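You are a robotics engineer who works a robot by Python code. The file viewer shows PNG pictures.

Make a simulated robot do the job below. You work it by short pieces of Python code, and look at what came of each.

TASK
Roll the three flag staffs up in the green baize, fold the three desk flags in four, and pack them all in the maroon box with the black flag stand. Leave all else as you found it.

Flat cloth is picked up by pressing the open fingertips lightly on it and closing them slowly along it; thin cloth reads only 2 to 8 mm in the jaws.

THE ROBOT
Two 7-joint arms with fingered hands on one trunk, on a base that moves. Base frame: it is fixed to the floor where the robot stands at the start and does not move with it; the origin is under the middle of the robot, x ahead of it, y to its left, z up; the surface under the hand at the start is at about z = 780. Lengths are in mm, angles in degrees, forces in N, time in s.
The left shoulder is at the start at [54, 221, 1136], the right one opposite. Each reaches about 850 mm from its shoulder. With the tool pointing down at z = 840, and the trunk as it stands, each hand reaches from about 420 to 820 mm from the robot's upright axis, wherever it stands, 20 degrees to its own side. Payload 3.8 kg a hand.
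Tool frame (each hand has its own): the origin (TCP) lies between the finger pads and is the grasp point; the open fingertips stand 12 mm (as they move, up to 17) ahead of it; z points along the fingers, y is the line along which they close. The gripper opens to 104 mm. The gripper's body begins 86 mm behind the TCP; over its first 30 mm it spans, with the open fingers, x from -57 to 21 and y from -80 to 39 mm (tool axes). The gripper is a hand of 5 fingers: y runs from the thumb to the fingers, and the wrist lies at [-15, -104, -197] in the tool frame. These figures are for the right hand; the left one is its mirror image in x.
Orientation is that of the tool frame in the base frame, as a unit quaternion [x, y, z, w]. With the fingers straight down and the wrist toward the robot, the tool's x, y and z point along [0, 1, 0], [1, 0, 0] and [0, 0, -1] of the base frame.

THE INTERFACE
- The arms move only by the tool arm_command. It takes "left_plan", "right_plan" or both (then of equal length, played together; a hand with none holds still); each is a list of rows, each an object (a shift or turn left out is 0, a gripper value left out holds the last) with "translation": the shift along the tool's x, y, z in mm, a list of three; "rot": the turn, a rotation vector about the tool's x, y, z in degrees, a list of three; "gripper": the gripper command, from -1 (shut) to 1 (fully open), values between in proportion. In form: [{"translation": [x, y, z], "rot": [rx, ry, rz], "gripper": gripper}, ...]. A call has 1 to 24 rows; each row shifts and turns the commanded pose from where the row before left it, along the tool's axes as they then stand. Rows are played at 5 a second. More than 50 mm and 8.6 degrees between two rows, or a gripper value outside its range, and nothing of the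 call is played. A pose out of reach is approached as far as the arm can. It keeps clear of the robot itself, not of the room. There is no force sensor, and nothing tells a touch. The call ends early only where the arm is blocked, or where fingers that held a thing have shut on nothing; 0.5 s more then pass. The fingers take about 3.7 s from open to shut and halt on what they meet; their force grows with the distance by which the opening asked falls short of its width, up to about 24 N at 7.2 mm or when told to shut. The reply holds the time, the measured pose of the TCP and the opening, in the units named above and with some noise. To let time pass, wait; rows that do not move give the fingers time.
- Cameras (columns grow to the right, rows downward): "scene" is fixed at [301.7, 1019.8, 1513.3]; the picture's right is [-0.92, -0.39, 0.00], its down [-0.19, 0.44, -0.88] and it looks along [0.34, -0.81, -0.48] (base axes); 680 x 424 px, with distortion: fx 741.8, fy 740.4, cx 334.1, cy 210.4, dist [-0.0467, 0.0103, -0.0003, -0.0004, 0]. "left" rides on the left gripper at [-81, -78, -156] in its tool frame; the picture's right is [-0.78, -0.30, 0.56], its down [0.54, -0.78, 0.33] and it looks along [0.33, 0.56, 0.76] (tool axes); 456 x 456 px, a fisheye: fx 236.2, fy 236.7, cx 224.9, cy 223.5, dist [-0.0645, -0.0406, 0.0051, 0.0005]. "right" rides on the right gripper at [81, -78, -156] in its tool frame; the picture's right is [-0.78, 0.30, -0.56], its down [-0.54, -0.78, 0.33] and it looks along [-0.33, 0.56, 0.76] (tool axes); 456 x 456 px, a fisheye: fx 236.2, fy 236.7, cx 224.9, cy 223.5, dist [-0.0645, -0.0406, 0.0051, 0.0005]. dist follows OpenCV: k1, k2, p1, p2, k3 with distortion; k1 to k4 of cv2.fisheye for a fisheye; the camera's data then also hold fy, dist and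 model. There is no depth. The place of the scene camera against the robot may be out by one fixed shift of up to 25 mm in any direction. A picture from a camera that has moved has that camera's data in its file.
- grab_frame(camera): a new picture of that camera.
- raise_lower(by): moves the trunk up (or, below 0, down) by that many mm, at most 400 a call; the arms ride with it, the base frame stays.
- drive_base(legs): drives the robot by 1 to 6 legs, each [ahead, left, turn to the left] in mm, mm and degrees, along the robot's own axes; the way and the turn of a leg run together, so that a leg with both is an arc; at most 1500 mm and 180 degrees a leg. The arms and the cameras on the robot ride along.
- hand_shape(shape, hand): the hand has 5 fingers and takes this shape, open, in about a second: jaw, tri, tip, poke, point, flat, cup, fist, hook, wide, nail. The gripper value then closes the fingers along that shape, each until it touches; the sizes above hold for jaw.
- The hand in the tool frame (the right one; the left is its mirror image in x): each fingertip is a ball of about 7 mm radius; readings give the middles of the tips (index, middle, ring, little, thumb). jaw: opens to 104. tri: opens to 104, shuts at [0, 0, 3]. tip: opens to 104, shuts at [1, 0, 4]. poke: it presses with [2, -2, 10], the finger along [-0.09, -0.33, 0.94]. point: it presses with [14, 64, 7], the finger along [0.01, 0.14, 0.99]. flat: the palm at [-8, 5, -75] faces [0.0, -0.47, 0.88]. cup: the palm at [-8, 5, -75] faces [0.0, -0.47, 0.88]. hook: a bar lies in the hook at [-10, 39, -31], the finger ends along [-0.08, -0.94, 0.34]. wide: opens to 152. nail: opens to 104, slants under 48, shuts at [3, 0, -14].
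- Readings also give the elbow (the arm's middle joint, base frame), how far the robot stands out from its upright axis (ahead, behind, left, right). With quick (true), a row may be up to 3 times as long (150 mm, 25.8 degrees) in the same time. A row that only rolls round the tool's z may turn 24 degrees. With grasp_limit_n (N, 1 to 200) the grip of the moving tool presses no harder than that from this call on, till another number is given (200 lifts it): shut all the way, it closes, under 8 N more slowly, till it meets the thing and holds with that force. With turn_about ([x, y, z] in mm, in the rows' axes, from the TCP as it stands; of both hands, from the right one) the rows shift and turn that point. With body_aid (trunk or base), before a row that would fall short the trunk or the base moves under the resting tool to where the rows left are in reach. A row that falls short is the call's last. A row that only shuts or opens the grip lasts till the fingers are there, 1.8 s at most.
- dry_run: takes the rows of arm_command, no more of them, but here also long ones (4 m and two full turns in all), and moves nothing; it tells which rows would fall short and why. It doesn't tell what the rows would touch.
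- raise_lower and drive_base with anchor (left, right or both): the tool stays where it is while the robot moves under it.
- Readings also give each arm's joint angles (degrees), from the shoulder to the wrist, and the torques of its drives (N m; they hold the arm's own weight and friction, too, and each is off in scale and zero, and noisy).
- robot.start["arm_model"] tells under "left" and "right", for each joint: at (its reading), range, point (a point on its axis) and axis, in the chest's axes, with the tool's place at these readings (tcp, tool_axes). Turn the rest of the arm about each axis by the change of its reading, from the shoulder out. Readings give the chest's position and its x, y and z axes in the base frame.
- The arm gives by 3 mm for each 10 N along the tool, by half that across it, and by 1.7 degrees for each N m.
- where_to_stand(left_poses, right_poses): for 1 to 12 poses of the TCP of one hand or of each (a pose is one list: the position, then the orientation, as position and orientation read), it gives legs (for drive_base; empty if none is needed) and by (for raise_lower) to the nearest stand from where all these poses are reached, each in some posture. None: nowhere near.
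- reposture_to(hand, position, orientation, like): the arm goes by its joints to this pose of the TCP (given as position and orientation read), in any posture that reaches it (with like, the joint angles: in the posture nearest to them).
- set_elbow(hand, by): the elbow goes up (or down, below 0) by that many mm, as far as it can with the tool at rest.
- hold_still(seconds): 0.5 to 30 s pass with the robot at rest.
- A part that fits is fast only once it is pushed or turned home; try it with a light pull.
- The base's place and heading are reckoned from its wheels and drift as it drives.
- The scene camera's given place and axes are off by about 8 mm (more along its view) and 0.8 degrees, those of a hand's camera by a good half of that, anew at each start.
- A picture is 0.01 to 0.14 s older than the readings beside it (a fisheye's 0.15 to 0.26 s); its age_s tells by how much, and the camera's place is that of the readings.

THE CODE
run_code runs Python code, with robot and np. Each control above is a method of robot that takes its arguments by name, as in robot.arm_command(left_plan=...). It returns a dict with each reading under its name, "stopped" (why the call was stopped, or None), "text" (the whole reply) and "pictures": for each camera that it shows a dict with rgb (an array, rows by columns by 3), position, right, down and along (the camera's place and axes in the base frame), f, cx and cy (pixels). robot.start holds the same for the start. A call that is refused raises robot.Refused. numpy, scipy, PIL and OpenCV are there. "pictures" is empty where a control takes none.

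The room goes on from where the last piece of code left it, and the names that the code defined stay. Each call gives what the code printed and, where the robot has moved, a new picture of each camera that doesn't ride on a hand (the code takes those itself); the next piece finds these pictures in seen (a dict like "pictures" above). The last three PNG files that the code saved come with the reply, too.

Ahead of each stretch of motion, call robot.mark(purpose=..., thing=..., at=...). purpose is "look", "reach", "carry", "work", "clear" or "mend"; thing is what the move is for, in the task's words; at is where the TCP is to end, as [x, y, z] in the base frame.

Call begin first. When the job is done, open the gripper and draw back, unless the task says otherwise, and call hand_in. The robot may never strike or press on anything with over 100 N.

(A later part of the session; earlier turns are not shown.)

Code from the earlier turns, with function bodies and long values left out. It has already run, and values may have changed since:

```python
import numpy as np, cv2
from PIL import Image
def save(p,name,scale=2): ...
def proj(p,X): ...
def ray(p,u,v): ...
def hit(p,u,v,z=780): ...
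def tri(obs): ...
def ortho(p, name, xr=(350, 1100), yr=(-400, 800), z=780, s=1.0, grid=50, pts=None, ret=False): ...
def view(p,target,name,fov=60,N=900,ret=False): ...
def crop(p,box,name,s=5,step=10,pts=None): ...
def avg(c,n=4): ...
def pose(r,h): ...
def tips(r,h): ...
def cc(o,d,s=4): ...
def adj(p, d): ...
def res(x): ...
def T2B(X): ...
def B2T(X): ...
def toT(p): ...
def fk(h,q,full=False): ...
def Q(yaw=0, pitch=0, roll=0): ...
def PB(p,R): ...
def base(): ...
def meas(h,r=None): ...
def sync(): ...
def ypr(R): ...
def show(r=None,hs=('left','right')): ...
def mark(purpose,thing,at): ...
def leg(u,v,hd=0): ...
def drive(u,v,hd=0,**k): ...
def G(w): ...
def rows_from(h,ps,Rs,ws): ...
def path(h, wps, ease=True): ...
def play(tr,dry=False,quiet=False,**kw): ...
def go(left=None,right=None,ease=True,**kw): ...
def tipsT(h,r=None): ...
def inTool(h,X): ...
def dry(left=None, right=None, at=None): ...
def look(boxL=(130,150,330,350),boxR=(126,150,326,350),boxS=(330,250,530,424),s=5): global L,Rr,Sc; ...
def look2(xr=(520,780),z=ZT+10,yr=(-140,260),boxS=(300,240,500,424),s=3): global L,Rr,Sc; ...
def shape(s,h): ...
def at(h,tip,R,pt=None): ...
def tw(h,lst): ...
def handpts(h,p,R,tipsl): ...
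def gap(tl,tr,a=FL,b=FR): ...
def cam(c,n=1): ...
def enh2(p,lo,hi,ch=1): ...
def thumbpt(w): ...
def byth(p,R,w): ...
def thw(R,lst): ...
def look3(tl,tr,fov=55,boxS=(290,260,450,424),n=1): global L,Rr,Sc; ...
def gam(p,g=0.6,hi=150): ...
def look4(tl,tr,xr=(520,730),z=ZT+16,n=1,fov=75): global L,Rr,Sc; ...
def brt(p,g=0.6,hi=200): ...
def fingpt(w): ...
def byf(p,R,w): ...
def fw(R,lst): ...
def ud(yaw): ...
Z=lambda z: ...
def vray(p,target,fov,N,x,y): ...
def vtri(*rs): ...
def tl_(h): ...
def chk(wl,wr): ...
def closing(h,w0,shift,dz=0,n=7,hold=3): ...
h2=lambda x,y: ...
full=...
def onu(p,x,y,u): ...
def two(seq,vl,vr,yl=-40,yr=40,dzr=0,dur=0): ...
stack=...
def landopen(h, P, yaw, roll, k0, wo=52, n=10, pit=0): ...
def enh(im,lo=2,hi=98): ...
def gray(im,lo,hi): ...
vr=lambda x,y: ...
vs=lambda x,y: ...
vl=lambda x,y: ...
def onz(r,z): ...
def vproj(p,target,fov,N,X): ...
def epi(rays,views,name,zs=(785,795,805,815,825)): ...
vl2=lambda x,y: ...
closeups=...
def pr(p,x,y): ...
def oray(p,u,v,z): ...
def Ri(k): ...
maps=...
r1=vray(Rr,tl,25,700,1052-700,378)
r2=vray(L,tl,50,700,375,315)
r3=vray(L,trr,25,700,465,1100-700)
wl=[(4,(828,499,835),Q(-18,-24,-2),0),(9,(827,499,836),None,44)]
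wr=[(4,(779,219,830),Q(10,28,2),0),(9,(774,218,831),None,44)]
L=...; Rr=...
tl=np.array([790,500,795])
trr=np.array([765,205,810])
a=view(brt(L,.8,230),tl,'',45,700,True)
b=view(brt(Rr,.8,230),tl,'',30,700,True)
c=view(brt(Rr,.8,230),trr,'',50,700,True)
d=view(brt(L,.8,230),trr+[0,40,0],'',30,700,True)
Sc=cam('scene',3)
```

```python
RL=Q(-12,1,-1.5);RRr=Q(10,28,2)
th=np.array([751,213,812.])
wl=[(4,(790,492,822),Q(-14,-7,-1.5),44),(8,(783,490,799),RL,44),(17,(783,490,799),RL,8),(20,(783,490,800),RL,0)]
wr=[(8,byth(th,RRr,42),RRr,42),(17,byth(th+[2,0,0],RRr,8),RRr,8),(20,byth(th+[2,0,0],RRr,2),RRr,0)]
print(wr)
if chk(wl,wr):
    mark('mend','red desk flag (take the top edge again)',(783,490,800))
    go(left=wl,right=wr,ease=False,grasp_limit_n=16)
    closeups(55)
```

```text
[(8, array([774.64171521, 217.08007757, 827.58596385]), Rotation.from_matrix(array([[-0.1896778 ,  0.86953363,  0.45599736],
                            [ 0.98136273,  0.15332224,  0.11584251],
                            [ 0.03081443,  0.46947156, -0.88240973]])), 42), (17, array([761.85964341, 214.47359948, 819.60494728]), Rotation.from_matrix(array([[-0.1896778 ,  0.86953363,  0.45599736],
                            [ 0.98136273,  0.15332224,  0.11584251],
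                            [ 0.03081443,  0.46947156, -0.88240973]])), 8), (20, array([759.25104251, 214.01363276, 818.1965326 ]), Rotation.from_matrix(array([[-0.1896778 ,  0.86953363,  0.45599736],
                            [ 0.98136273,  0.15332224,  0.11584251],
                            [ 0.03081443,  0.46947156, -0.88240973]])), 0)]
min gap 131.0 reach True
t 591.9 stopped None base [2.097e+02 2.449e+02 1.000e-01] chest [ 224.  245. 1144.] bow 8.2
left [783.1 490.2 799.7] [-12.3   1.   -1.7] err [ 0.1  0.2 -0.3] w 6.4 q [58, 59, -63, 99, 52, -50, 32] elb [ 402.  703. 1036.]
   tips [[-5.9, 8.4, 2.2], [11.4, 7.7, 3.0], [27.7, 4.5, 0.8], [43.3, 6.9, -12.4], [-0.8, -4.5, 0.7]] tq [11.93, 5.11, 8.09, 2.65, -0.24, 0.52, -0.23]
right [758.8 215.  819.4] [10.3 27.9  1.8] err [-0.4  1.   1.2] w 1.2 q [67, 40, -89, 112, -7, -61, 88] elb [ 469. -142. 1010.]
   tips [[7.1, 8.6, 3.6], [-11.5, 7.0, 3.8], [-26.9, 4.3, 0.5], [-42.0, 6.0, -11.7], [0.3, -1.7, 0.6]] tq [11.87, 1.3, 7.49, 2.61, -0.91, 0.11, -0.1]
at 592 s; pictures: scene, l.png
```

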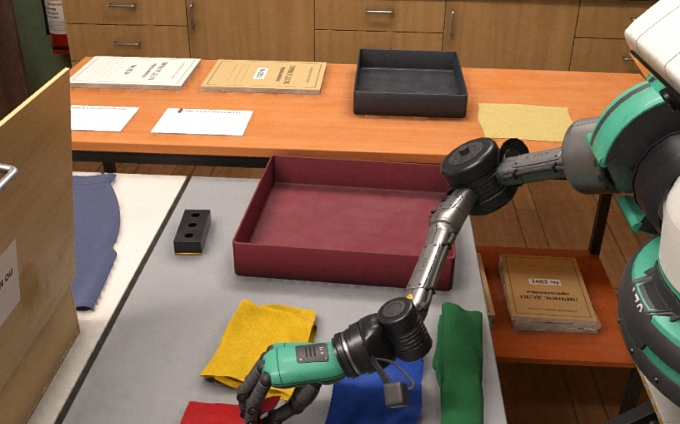

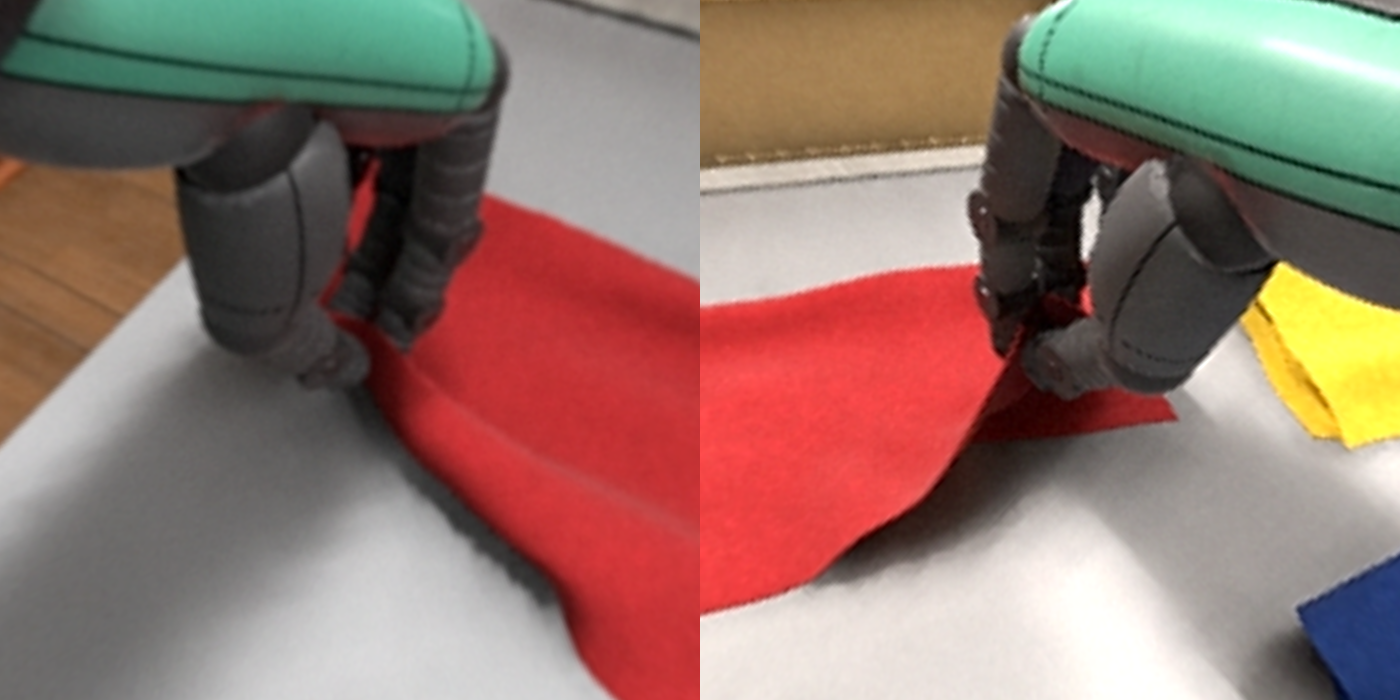

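```python
dry(left=[((700,505,1020),Q(-12,12,-1.5)),((770,505,975),Q(-12,18,-1.5)),((900,505,820),Q(-12,28,-1.5)),((930,505,820),Q(-12,32,-1.5))],right=[((690,228,1040),Q(10,20,2)),((770,228,995),Q(10,24,2)),((920,228,830),Q(10,30,2)),((950,228,830),Q(10,34,2))])
wl=[(3,(783,490,815),RL,0),(9,(780,494,885),Q(-12,6,-1.5),0)]
wr=[(3,(762,214,834),RRr,0),(9,(766,218,905),Q(10,25,2),0)]
if chk(wl,wr):
    mark('mend','red desk flag (lift to lay it flat)',(780,494,885))
    go(left=wl,right=wr)
    Rr=cam('right',2);L=cam('left',2)
    full(L,'a.png');full(Rr,'b.png');stack(['a.png','b.png'],'f.png',1)
```

```text
every row is in reach
--
min gap 130.0 reach True
t 594.2 stopped None base [2.097e+02 2.449e+02 1.000e-01] chest [ 224.  245. 1144.] bow 8.2
left [780.2 494.5 884.6] [-11.8   5.9  -1.7] err [ 0.2  0.5 -0.4] w 6.2 q [62, 65, -58, 108, 55, -54, 33] elb [ 387.  721. 1063.]
   tips [[-5.9, 8.4, 2.2], [11.4, 7.7, 3.0], [28.1, 3.9, -0.3], [43.3, 6.9, -12.4], [-0.8, -4.5, 0.7]] tq [11.79, 4.77, 8.6, 1.73, -0.33, 0.55, -0.22]
right [765.5 218.6 905.7] [10.3 25.1  2. ] err [-0.5  0.6  0.7] w 0.9 q [76, 41, -84, 118, 12, -67, 79] elb [ 486. -146. 1049.]
   tips [[6.4, 9.4, 4.2], [-11.5, 7.0, 3.8], [-26.6, 2.4, 0.1], [-42.3, 5.6, -11.9], [0.0, -2.2, 1.4]] tq [13.02, 0.51, 8.09, 1.79, -0.97, 0.21, -0.06]
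at 594 s; pictures: scene, f.png
```

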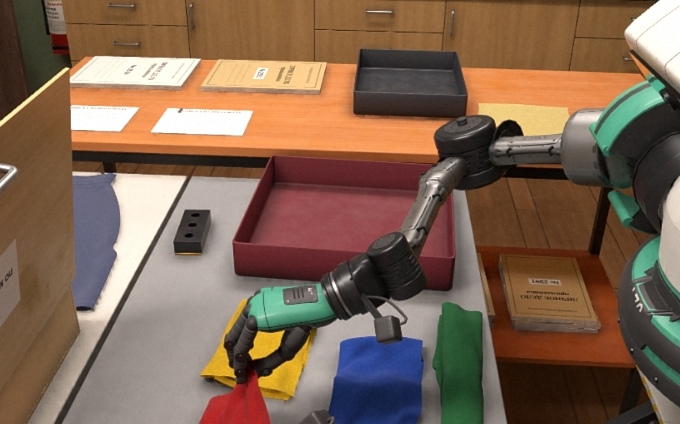

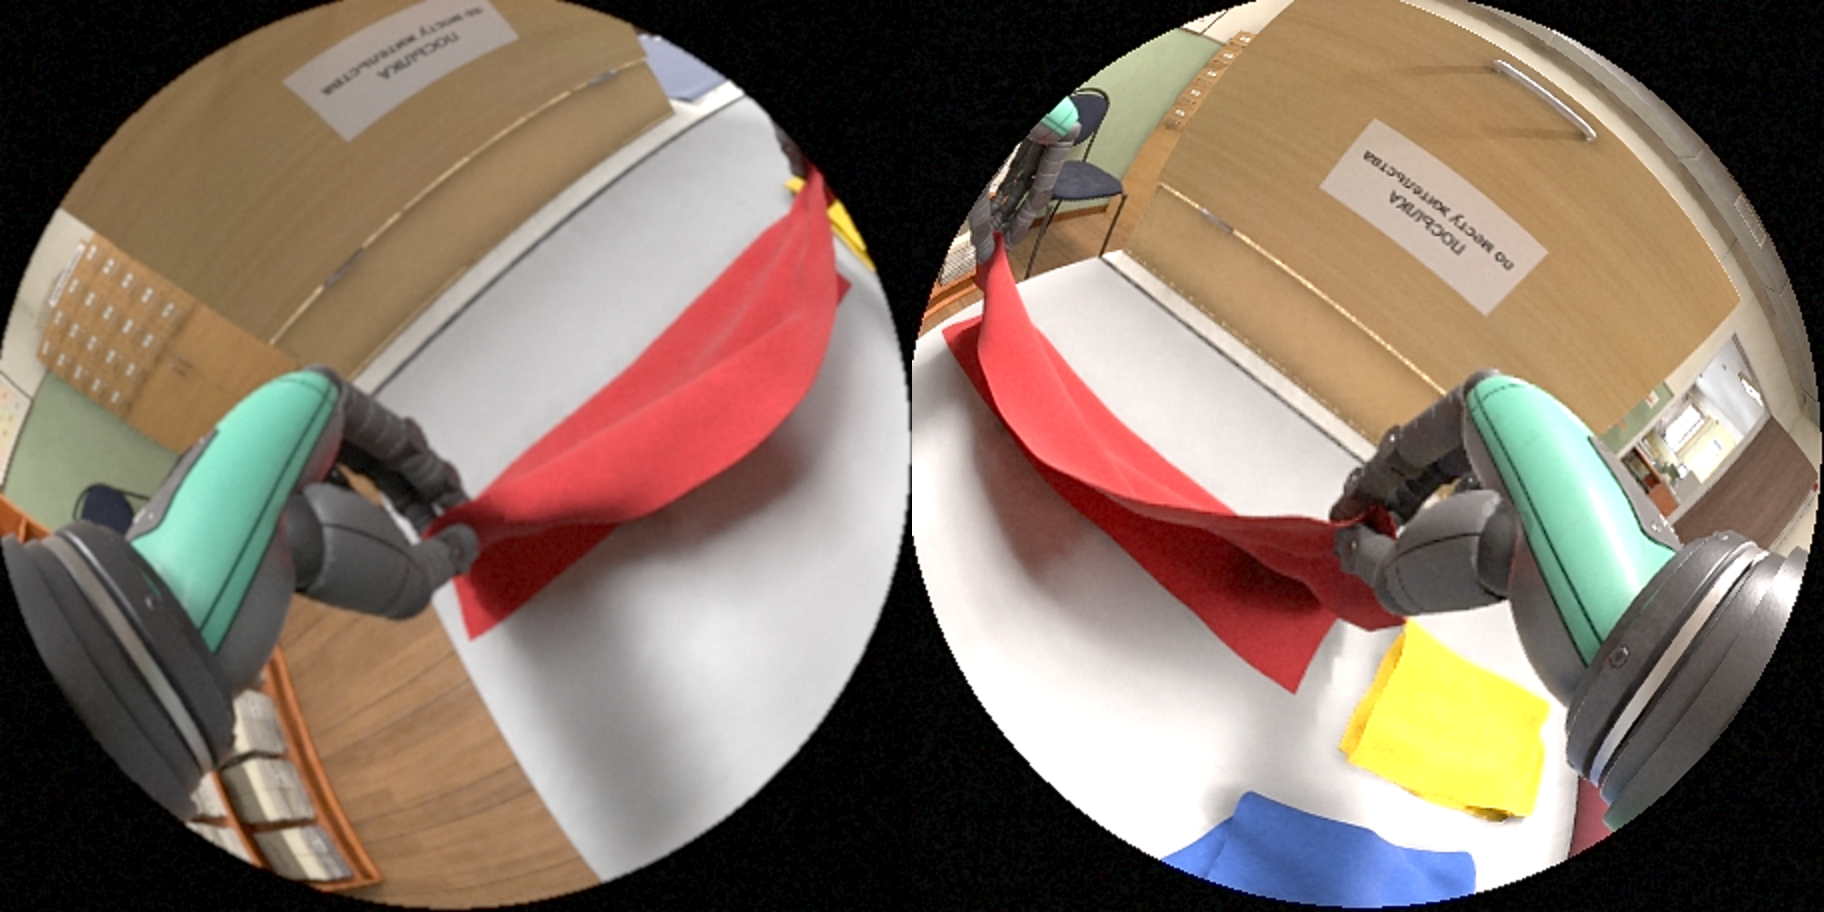

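```python
wl=[(7,(735,501,985),Q(-12,10,-1.5),0),(12,(700,506,1026),Q(-12,12,-1.5),0)]
wr=[(7,(727,224,1003),Q(10,22,2),0),(12,(698,228,1044),Q(10,20,2),0)]
if chk(wl,wr):
    mark('mend','red desk flag (lift to lay it flat)',(700,506,1026))
    go(left=wl,right=wr)
    Rr=cam('right',2);L=cam('left',2)
    full(L,'a.png');full(Rr,'b.png');stack(['a.png','b.png'],'f.png',1)
```

```text
min gap 123.0 reach True
t 597.1 stopped None base [2.097e+02 2.449e+02 1.000e-01] chest [ 224.  245. 1144.] bow 8.1
left [ 700.2  506.2 1025. ] [-12.1  11.9  -1.7] err [ 0.2  0.2 -1. ] w 6.2 q [66, 85, -46, 129, 70, -58, 37] elb [ 310.  755. 1132.]
   tips [[-5.9, 8.4, 2.2], [11.4, 7.7, 3.0], [28.1, 3.9, -0.3], [43.3, 6.9, -12.4], [-0.8, -4.5, 0.7]] tq [7.85, 4.79, 7.74, -0.66, -0.38, 0.59, -0.25]
right [ 697.1  228.8 1045. ] [10.2 20.2  2.1] err [-0.9  0.8  1. ] w 0.9 q [90, 39, -71, 130, 38, -88, 74] elb [ 506. -139. 1110.]
   tips [[6.4, 9.4, 4.2], [-11.5, 7.0, 3.8], [-26.6, 2.4, 0.1], [-42.3, 5.6, -11.9], [0.0, -2.2, 1.4]] tq [12.1, 1.03, 7.88, -0.94, -0.86, 0.45, -0.13]
at 598 s; pictures: scene, f.png
```

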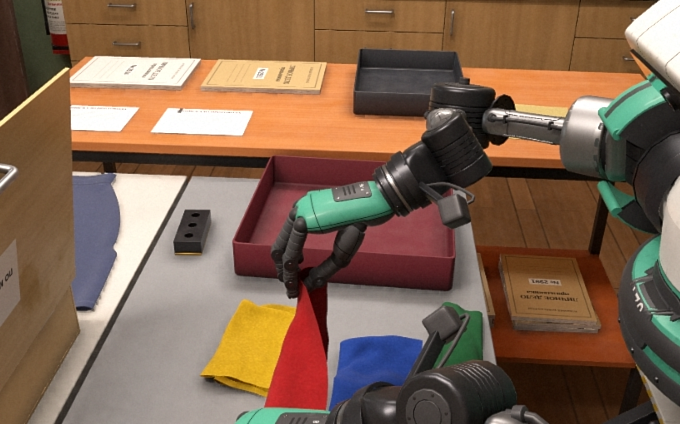

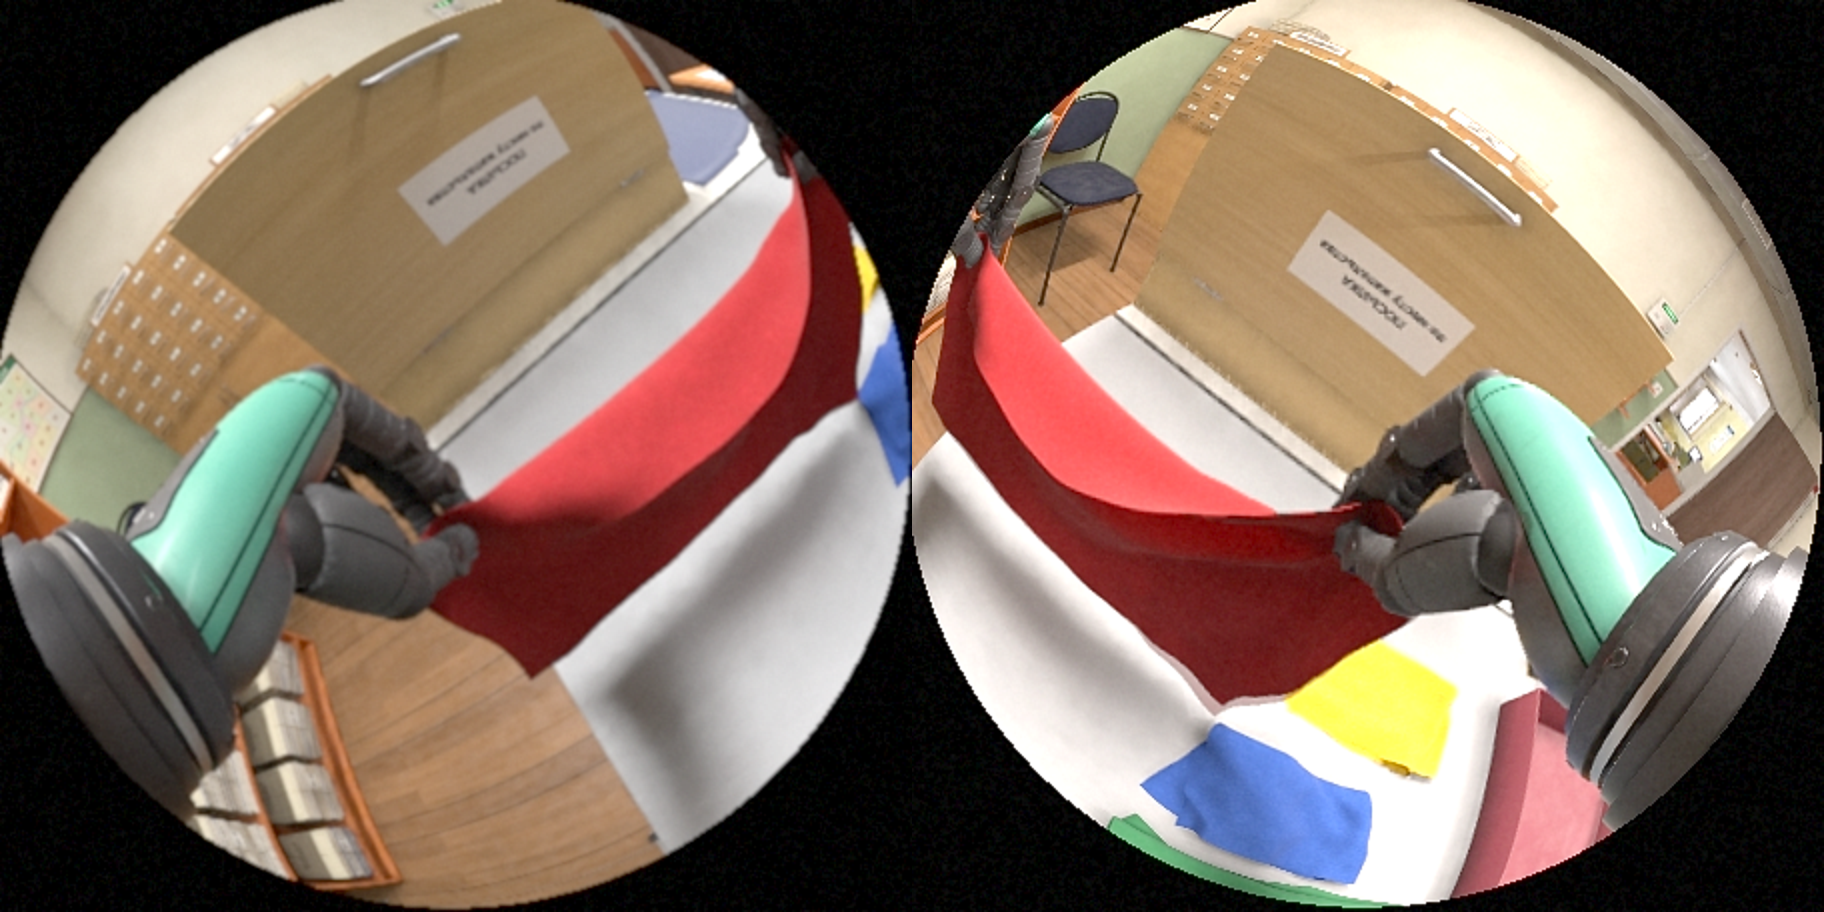

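```python
Rr=cam('right',1);L=cam('left',1)
full(L,'a.png');full(Rr,'b.png');stack(['a.png','b.png'],'f.png',1)
```

```text
at 599 s; pictures: f.png
```

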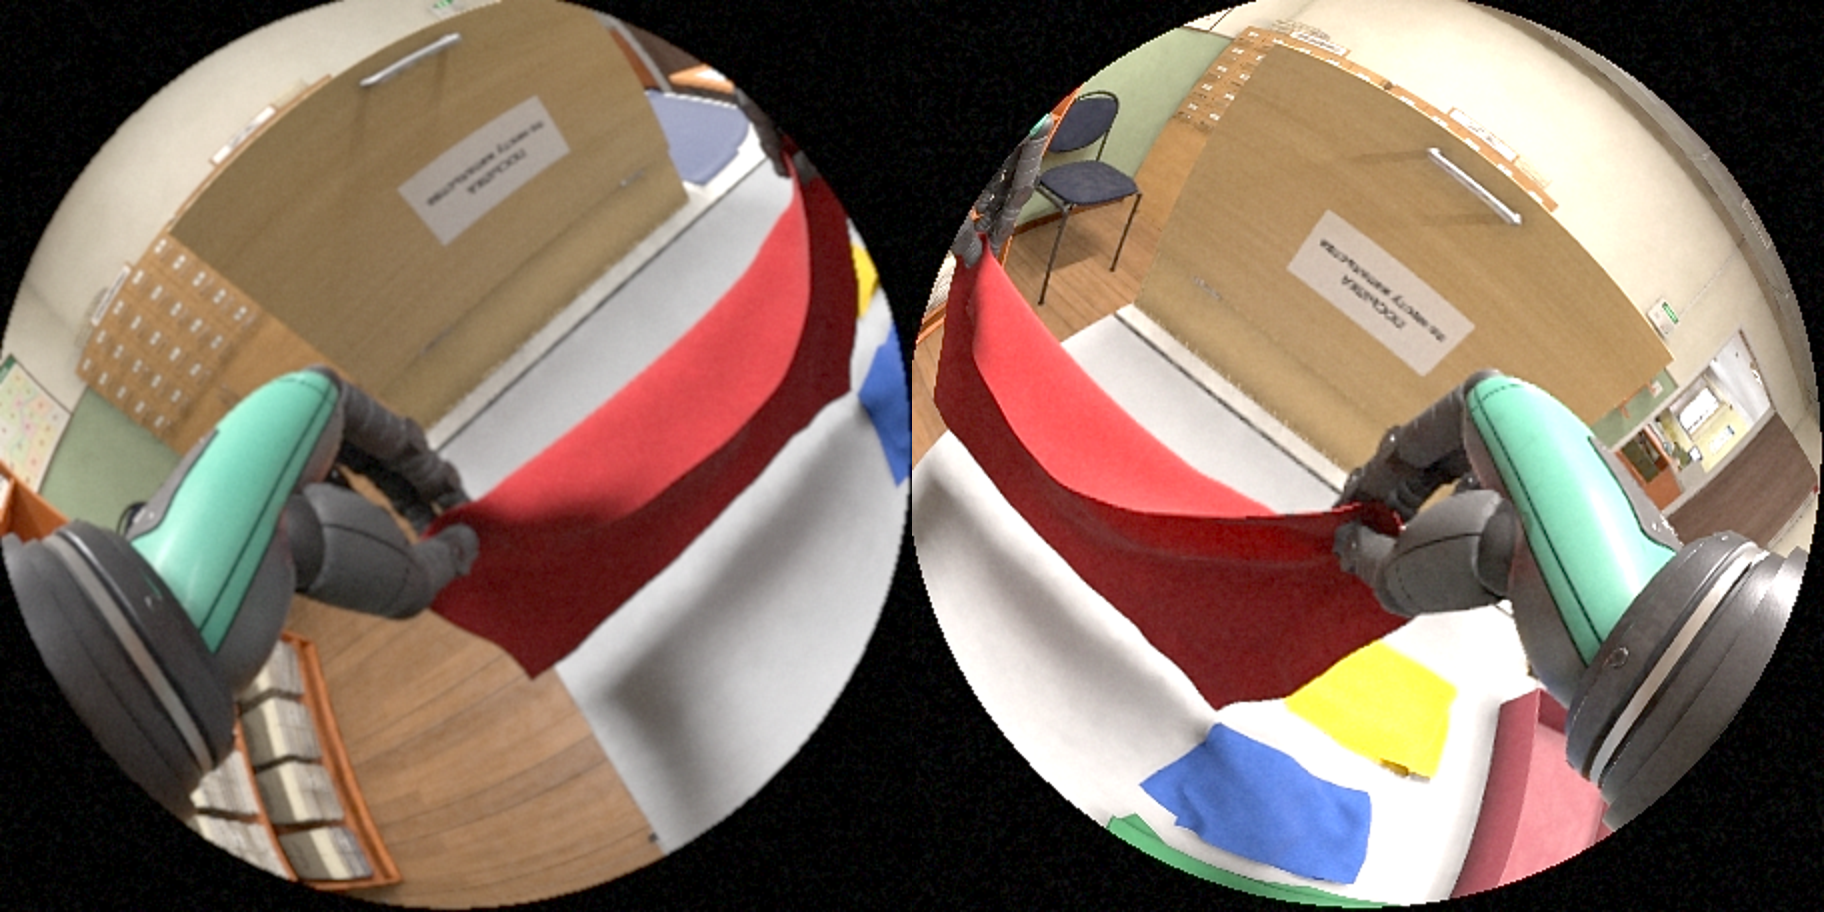

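```python
print(tri([(L,*h2(530,679)),(Rr,*h2(935-912,400))]))
print(tri([(L,*h2(848,390)),(Rr,*h2(1217-912,708))]))
```

```text
(array([700.69644261, 576.23415343, 825.87546612]), [np.float64(0.3), np.float64(0.3)])
(array([686.59498226, 190.79423689, 804.29090424]), [np.float64(1.2), np.float64(1.2)])
at 599 s; pictures: none, as the robot has not moved
```

```python
wl=[(3,(706,498,982),Q(-12,13,-1.5),0),(8,(760,497,955),Q(-12,15,-1.5),0),(14,(836,497,897),Q(-10,18,-1.5),0),(19,(888,497,846),Q(-8,20,-1.5),0)]
wr=[(3,(705,222,1020),Q(10,21,2),0),(8,(760,221,995),Q(10,23,2),0),(14,(850,221,925),Q(10,27,2),0),(19,(926,221,846),Q(8,30,2),0)]
if chk(wl,wr):
    mark('mend','red desk flag (lay it flat)',(888,497,846))
    go(left=wl,right=wr)
    Rr=cam('right',2);L=cam('left',2)
    full(L,'a.png');full(Rr,'b.png');stack(['a.png','b.png'],'f.png',1)
    maps((660,1000),(80,620),785)
```

```text
min gap 114.0 reach True
t 603.3 stopped None base [2.097e+02 2.449e+02 1.000e-01] chest [ 224.  245. 1144.] bow 8.2
left [887.6 497.  845.1] [-7.9 20.1 -1.7] err [-0.4  0.  -0.9] w 6.2 q [60, 51, -59, 87, 37, -36, 38] elb [ 429.  678. 1022.]
   tips [[-5.9, 8.4, 2.2], [11.4, 7.7, 3.0], [28.1, 3.9, -0.3], [43.3, 6.9, -12.4], [-0.8, -4.5, 0.7]] tq [13.96, 4.51, 8.6, 2.78, -0.46, 0.81, -0.18]
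right [925.8 221.4 846.6] [ 8.  29.9  2. ] err [-0.2  0.4  0.6] w 0.9 q [74, 23, -82, 74, 4, -43, 79] elb [ 520.  -63. 1024.]
   tips [[6.4, 9.4, 4.2], [-11.5, 7.0, 3.8], [-26.6, 2.4, 0.1], [-42.3, 5.6, -11.9], [0.0, -2.2, 1.4]] tq [16.21, 0.65, 7.69, 1.95, -0.79, 0.19, -0.04]
at 604 s; pictures: scene, f.png, s.png
```

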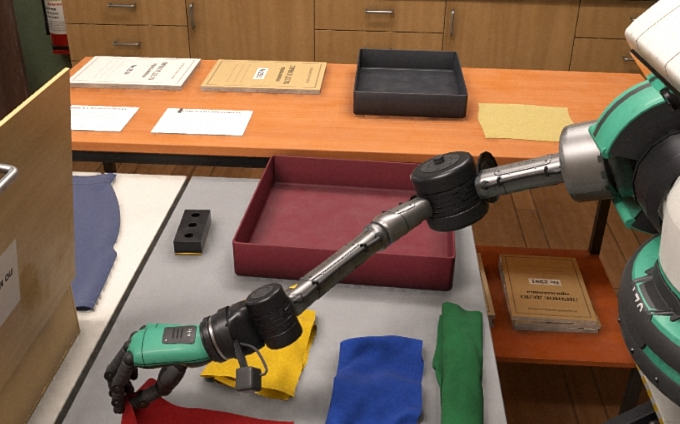

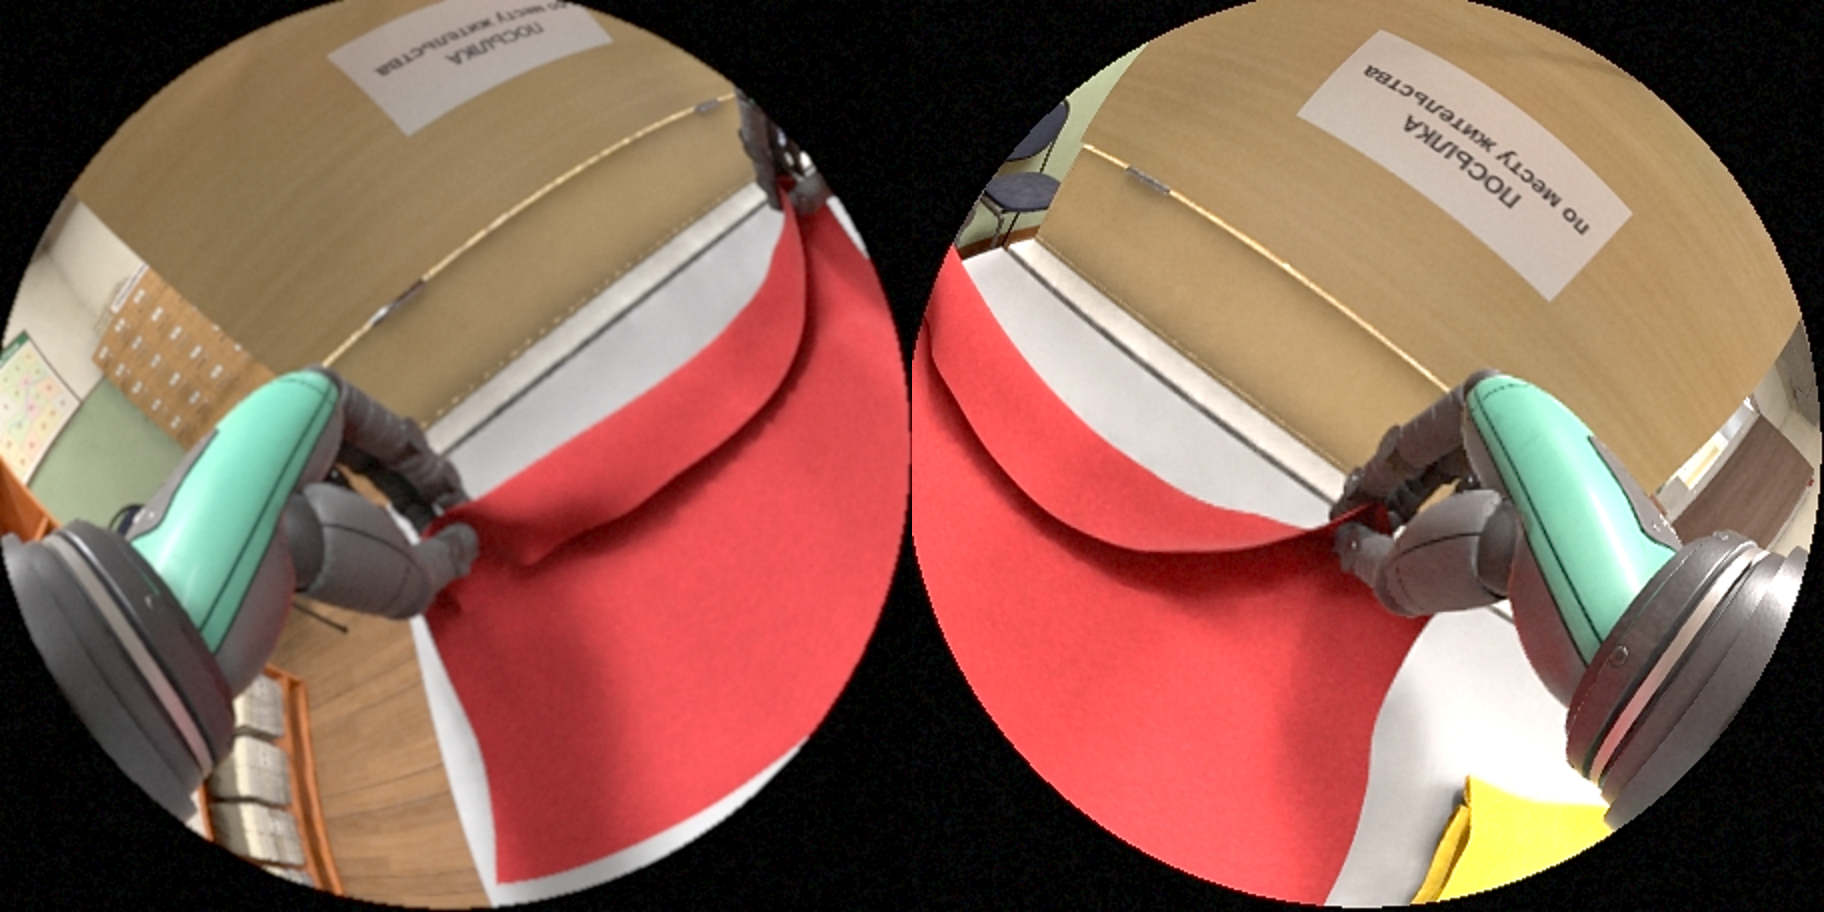

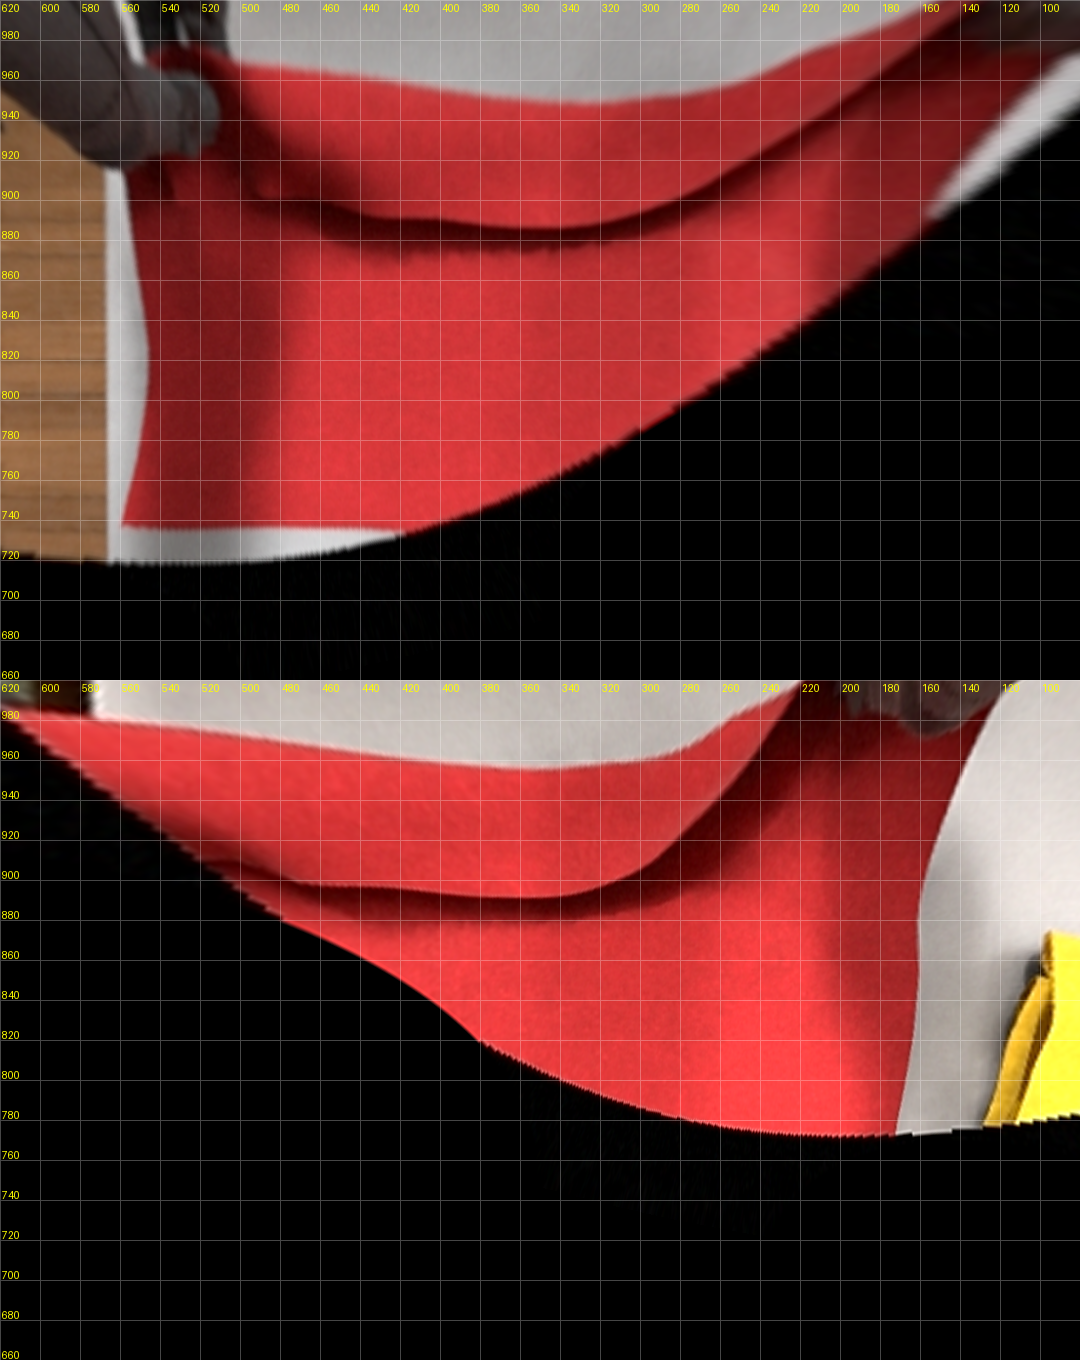

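```python
wl=[(3,(900,497,850),Q(-8,20,-1.5),18),(7,(915,497,858),Q(-8,20,-1.5),46)]
wr=[(7,(938,221,852),Q(8,31,2),0)]
if chk(wl,wr):
    mark('mend','red desk flag (lay it flat)',(915,497,858))
    go(left=wl,right=wr)
    Rr=cam('right',2);L=cam('left',2)
    full(L,'a.png');full(Rr,'b.png');stack(['a.png','b.png'],'f.png',1)
    maps((700,1040),(80,620),785)
```

```text
min gap 113.0 reach True
t 605.4 stopped None base [2.097e+02 2.449e+02 1.000e-01] chest [ 224.  245. 1144.] bow 8.2
left [914.8 497.4 857.2] [-7.9 20.1 -1.7] err [-0.2  0.4 -0.8] w 43.0 q [64, 47, -60, 80, 41, -35, 33] elb [ 449.  664. 1026.]
   tips [[-5.7, 29.3, 3.8], [10.9, 30.3, 4.2], [27.5, 30.9, 0.1], [43.0, 32.1, -12.3], [-0.5, -30.7, 3.4]] tq [14.55, 4.12, 8.12, 3.39, -0.42, 0.79, -0.15]
right [937.6 221.4 853.5] [ 8.  30.9  2. ] err [-0.4  0.4  1.5] w 0.9 q [74, 22, -82, 72, 3, -41, 78] elb [ 523.  -56. 1026.]
   tips [[6.4, 9.4, 4.2], [-11.5, 7.0, 3.8], [-26.6, 2.4, 0.1], [-42.3, 5.6, -11.9], [0.0, -2.2, 1.4]] tq [16.57, -0.26, 7.38, 1.49, -0.77, 0.36, -0.07]
at 605 s; pictures: scene, f.png, s.png
```

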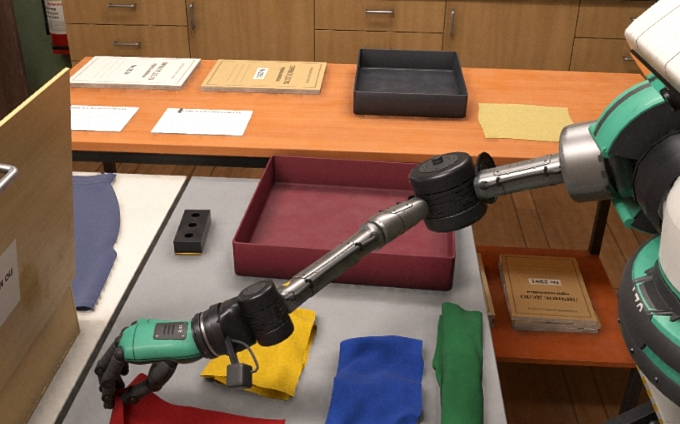

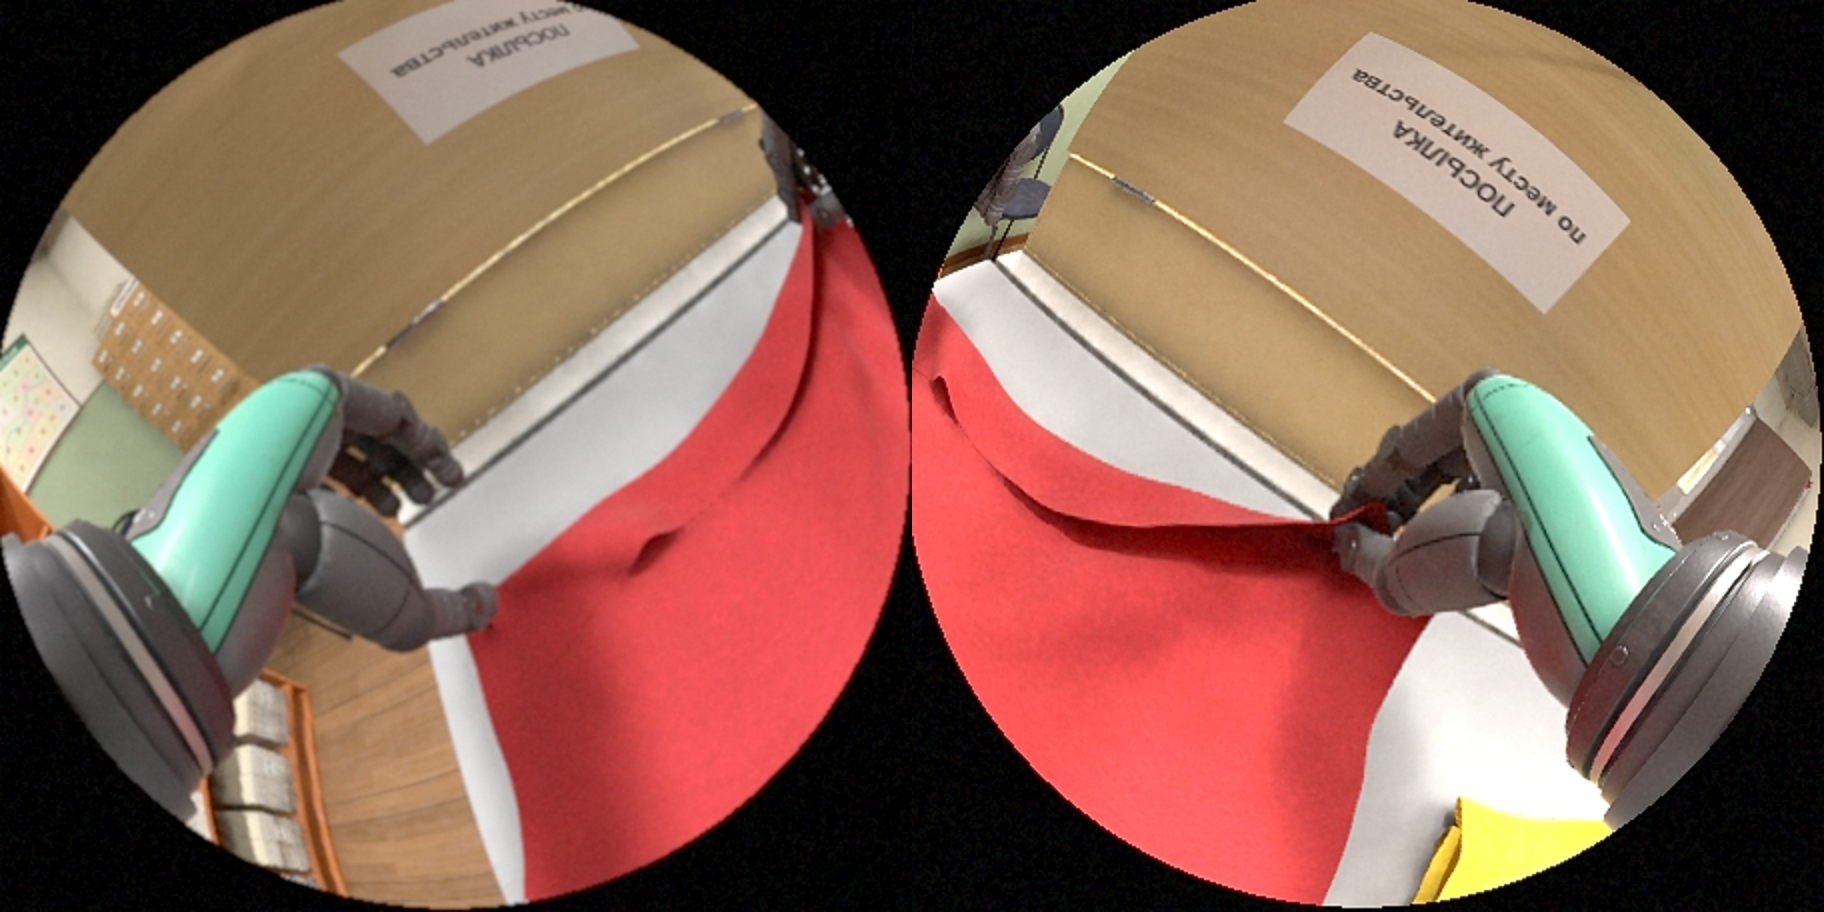

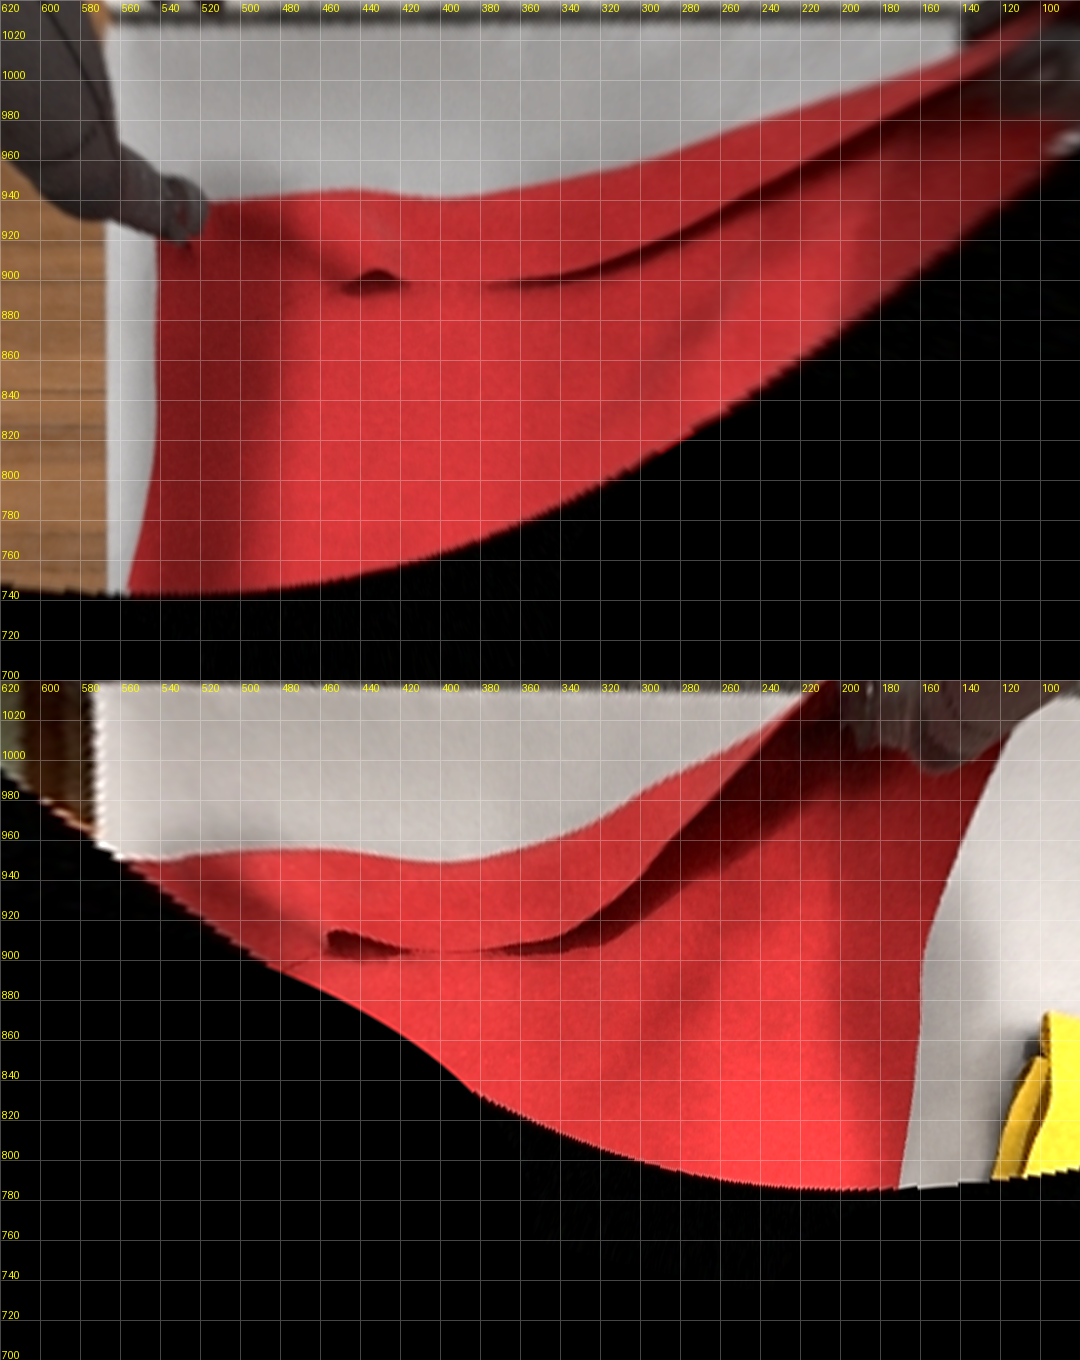

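```python
tl=np.array([900,490,790])
a=view(brt(L,.75,200),tl,'',55,900,True);b=view(brt(Rr,.9,255),tl+[10,-30,0],'',35,900,True)
def enh(im):
    r=im[...,0].astype(float);r=cv2.GaussianBlur(r,(0,0),2);d=r-cv2.GaussianBlur(r,(0,0),18)
    return np.clip(128+d*9,0,255).astype(np.uint8)
Image.fromarray(np.vstack([np.hstack([a,b]),np.repeat(np.hstack([enh(a),enh(b)])[...,None],3,2)])).resize((1500,1500)).save('l.png')
```

```text
at 605 s; pictures: l.png
```

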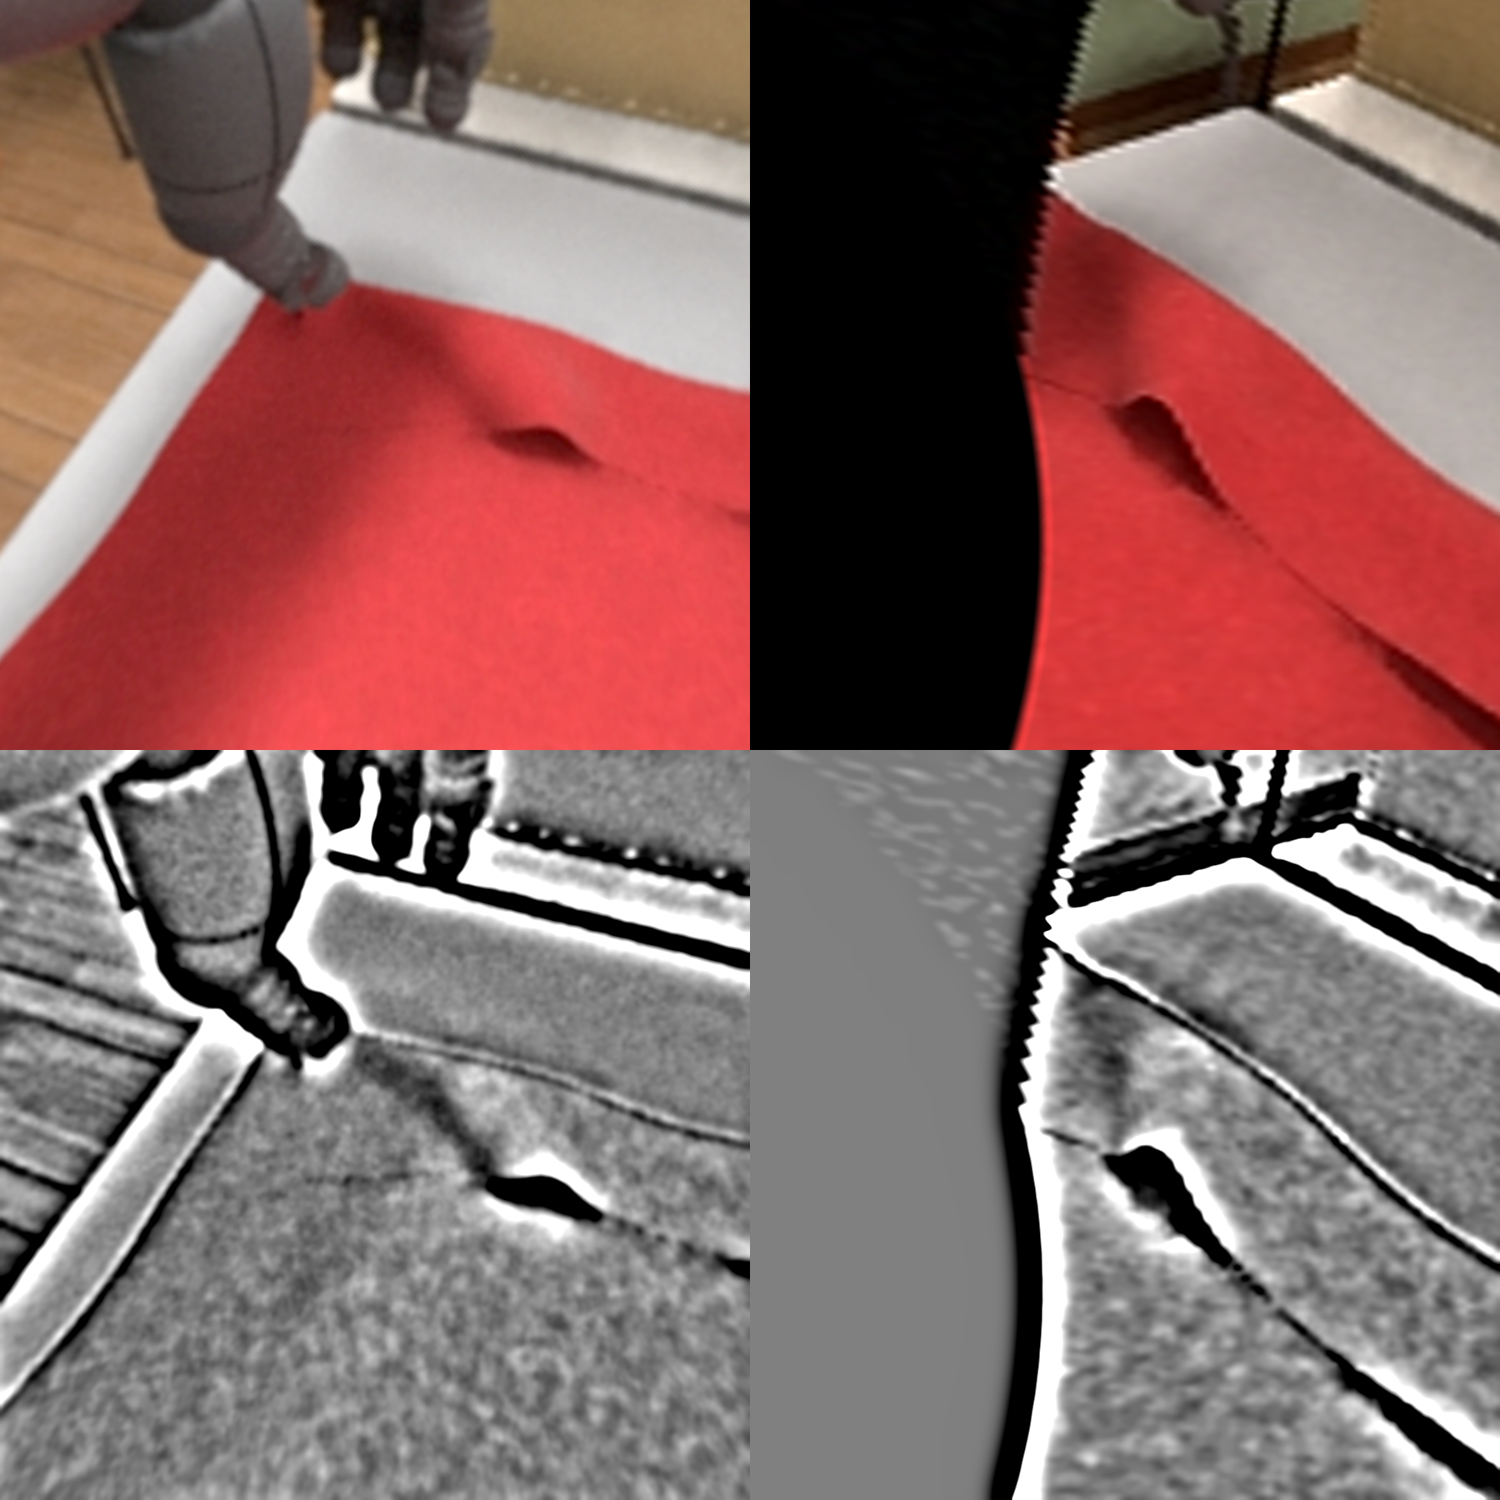

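```python
ra=vray(L,tl,55,900,543*1.2,428*1.2);rb=vray(Rr,tl+[10,-30,0],35,900,410*1.2,396*1.2)
print(vtri(ra,rb))
for x,y in [(490,437),(600,463),(310,433),(400,428),(700,505)]:
    print(onz(vray(L,tl,55,900,x*1.2,y*1.2),787))
for x,y in [(1110,408),(1228,510)]:
    print(onz(vray(Rr,tl+[10,-30,0],35,900,(x-750)*1.2,y*1.2),787))
for z in (787,790,795,800): print(onz(ra,z),onz(rb,z))
```

```text
(array([897.9, 434.3, 801.8]), [np.float64(3.8), np.float64(3.8)])
[894. 449. 787.]
[898. 415. 787.]
[874. 501. 787.]
[886. 476. 787.]
[895. 385. 787.]
[902. 455. 787.]
[903. 412. 787.]
[903. 434. 787.] [914. 452. 787.]
[901. 434. 790.] [912. 449. 790.]
[898. 435. 795.] [908. 443. 795.]
[895. 435. 800.] [904. 438. 800.]
at 605 s; pictures: none, as the robot has not moved
```

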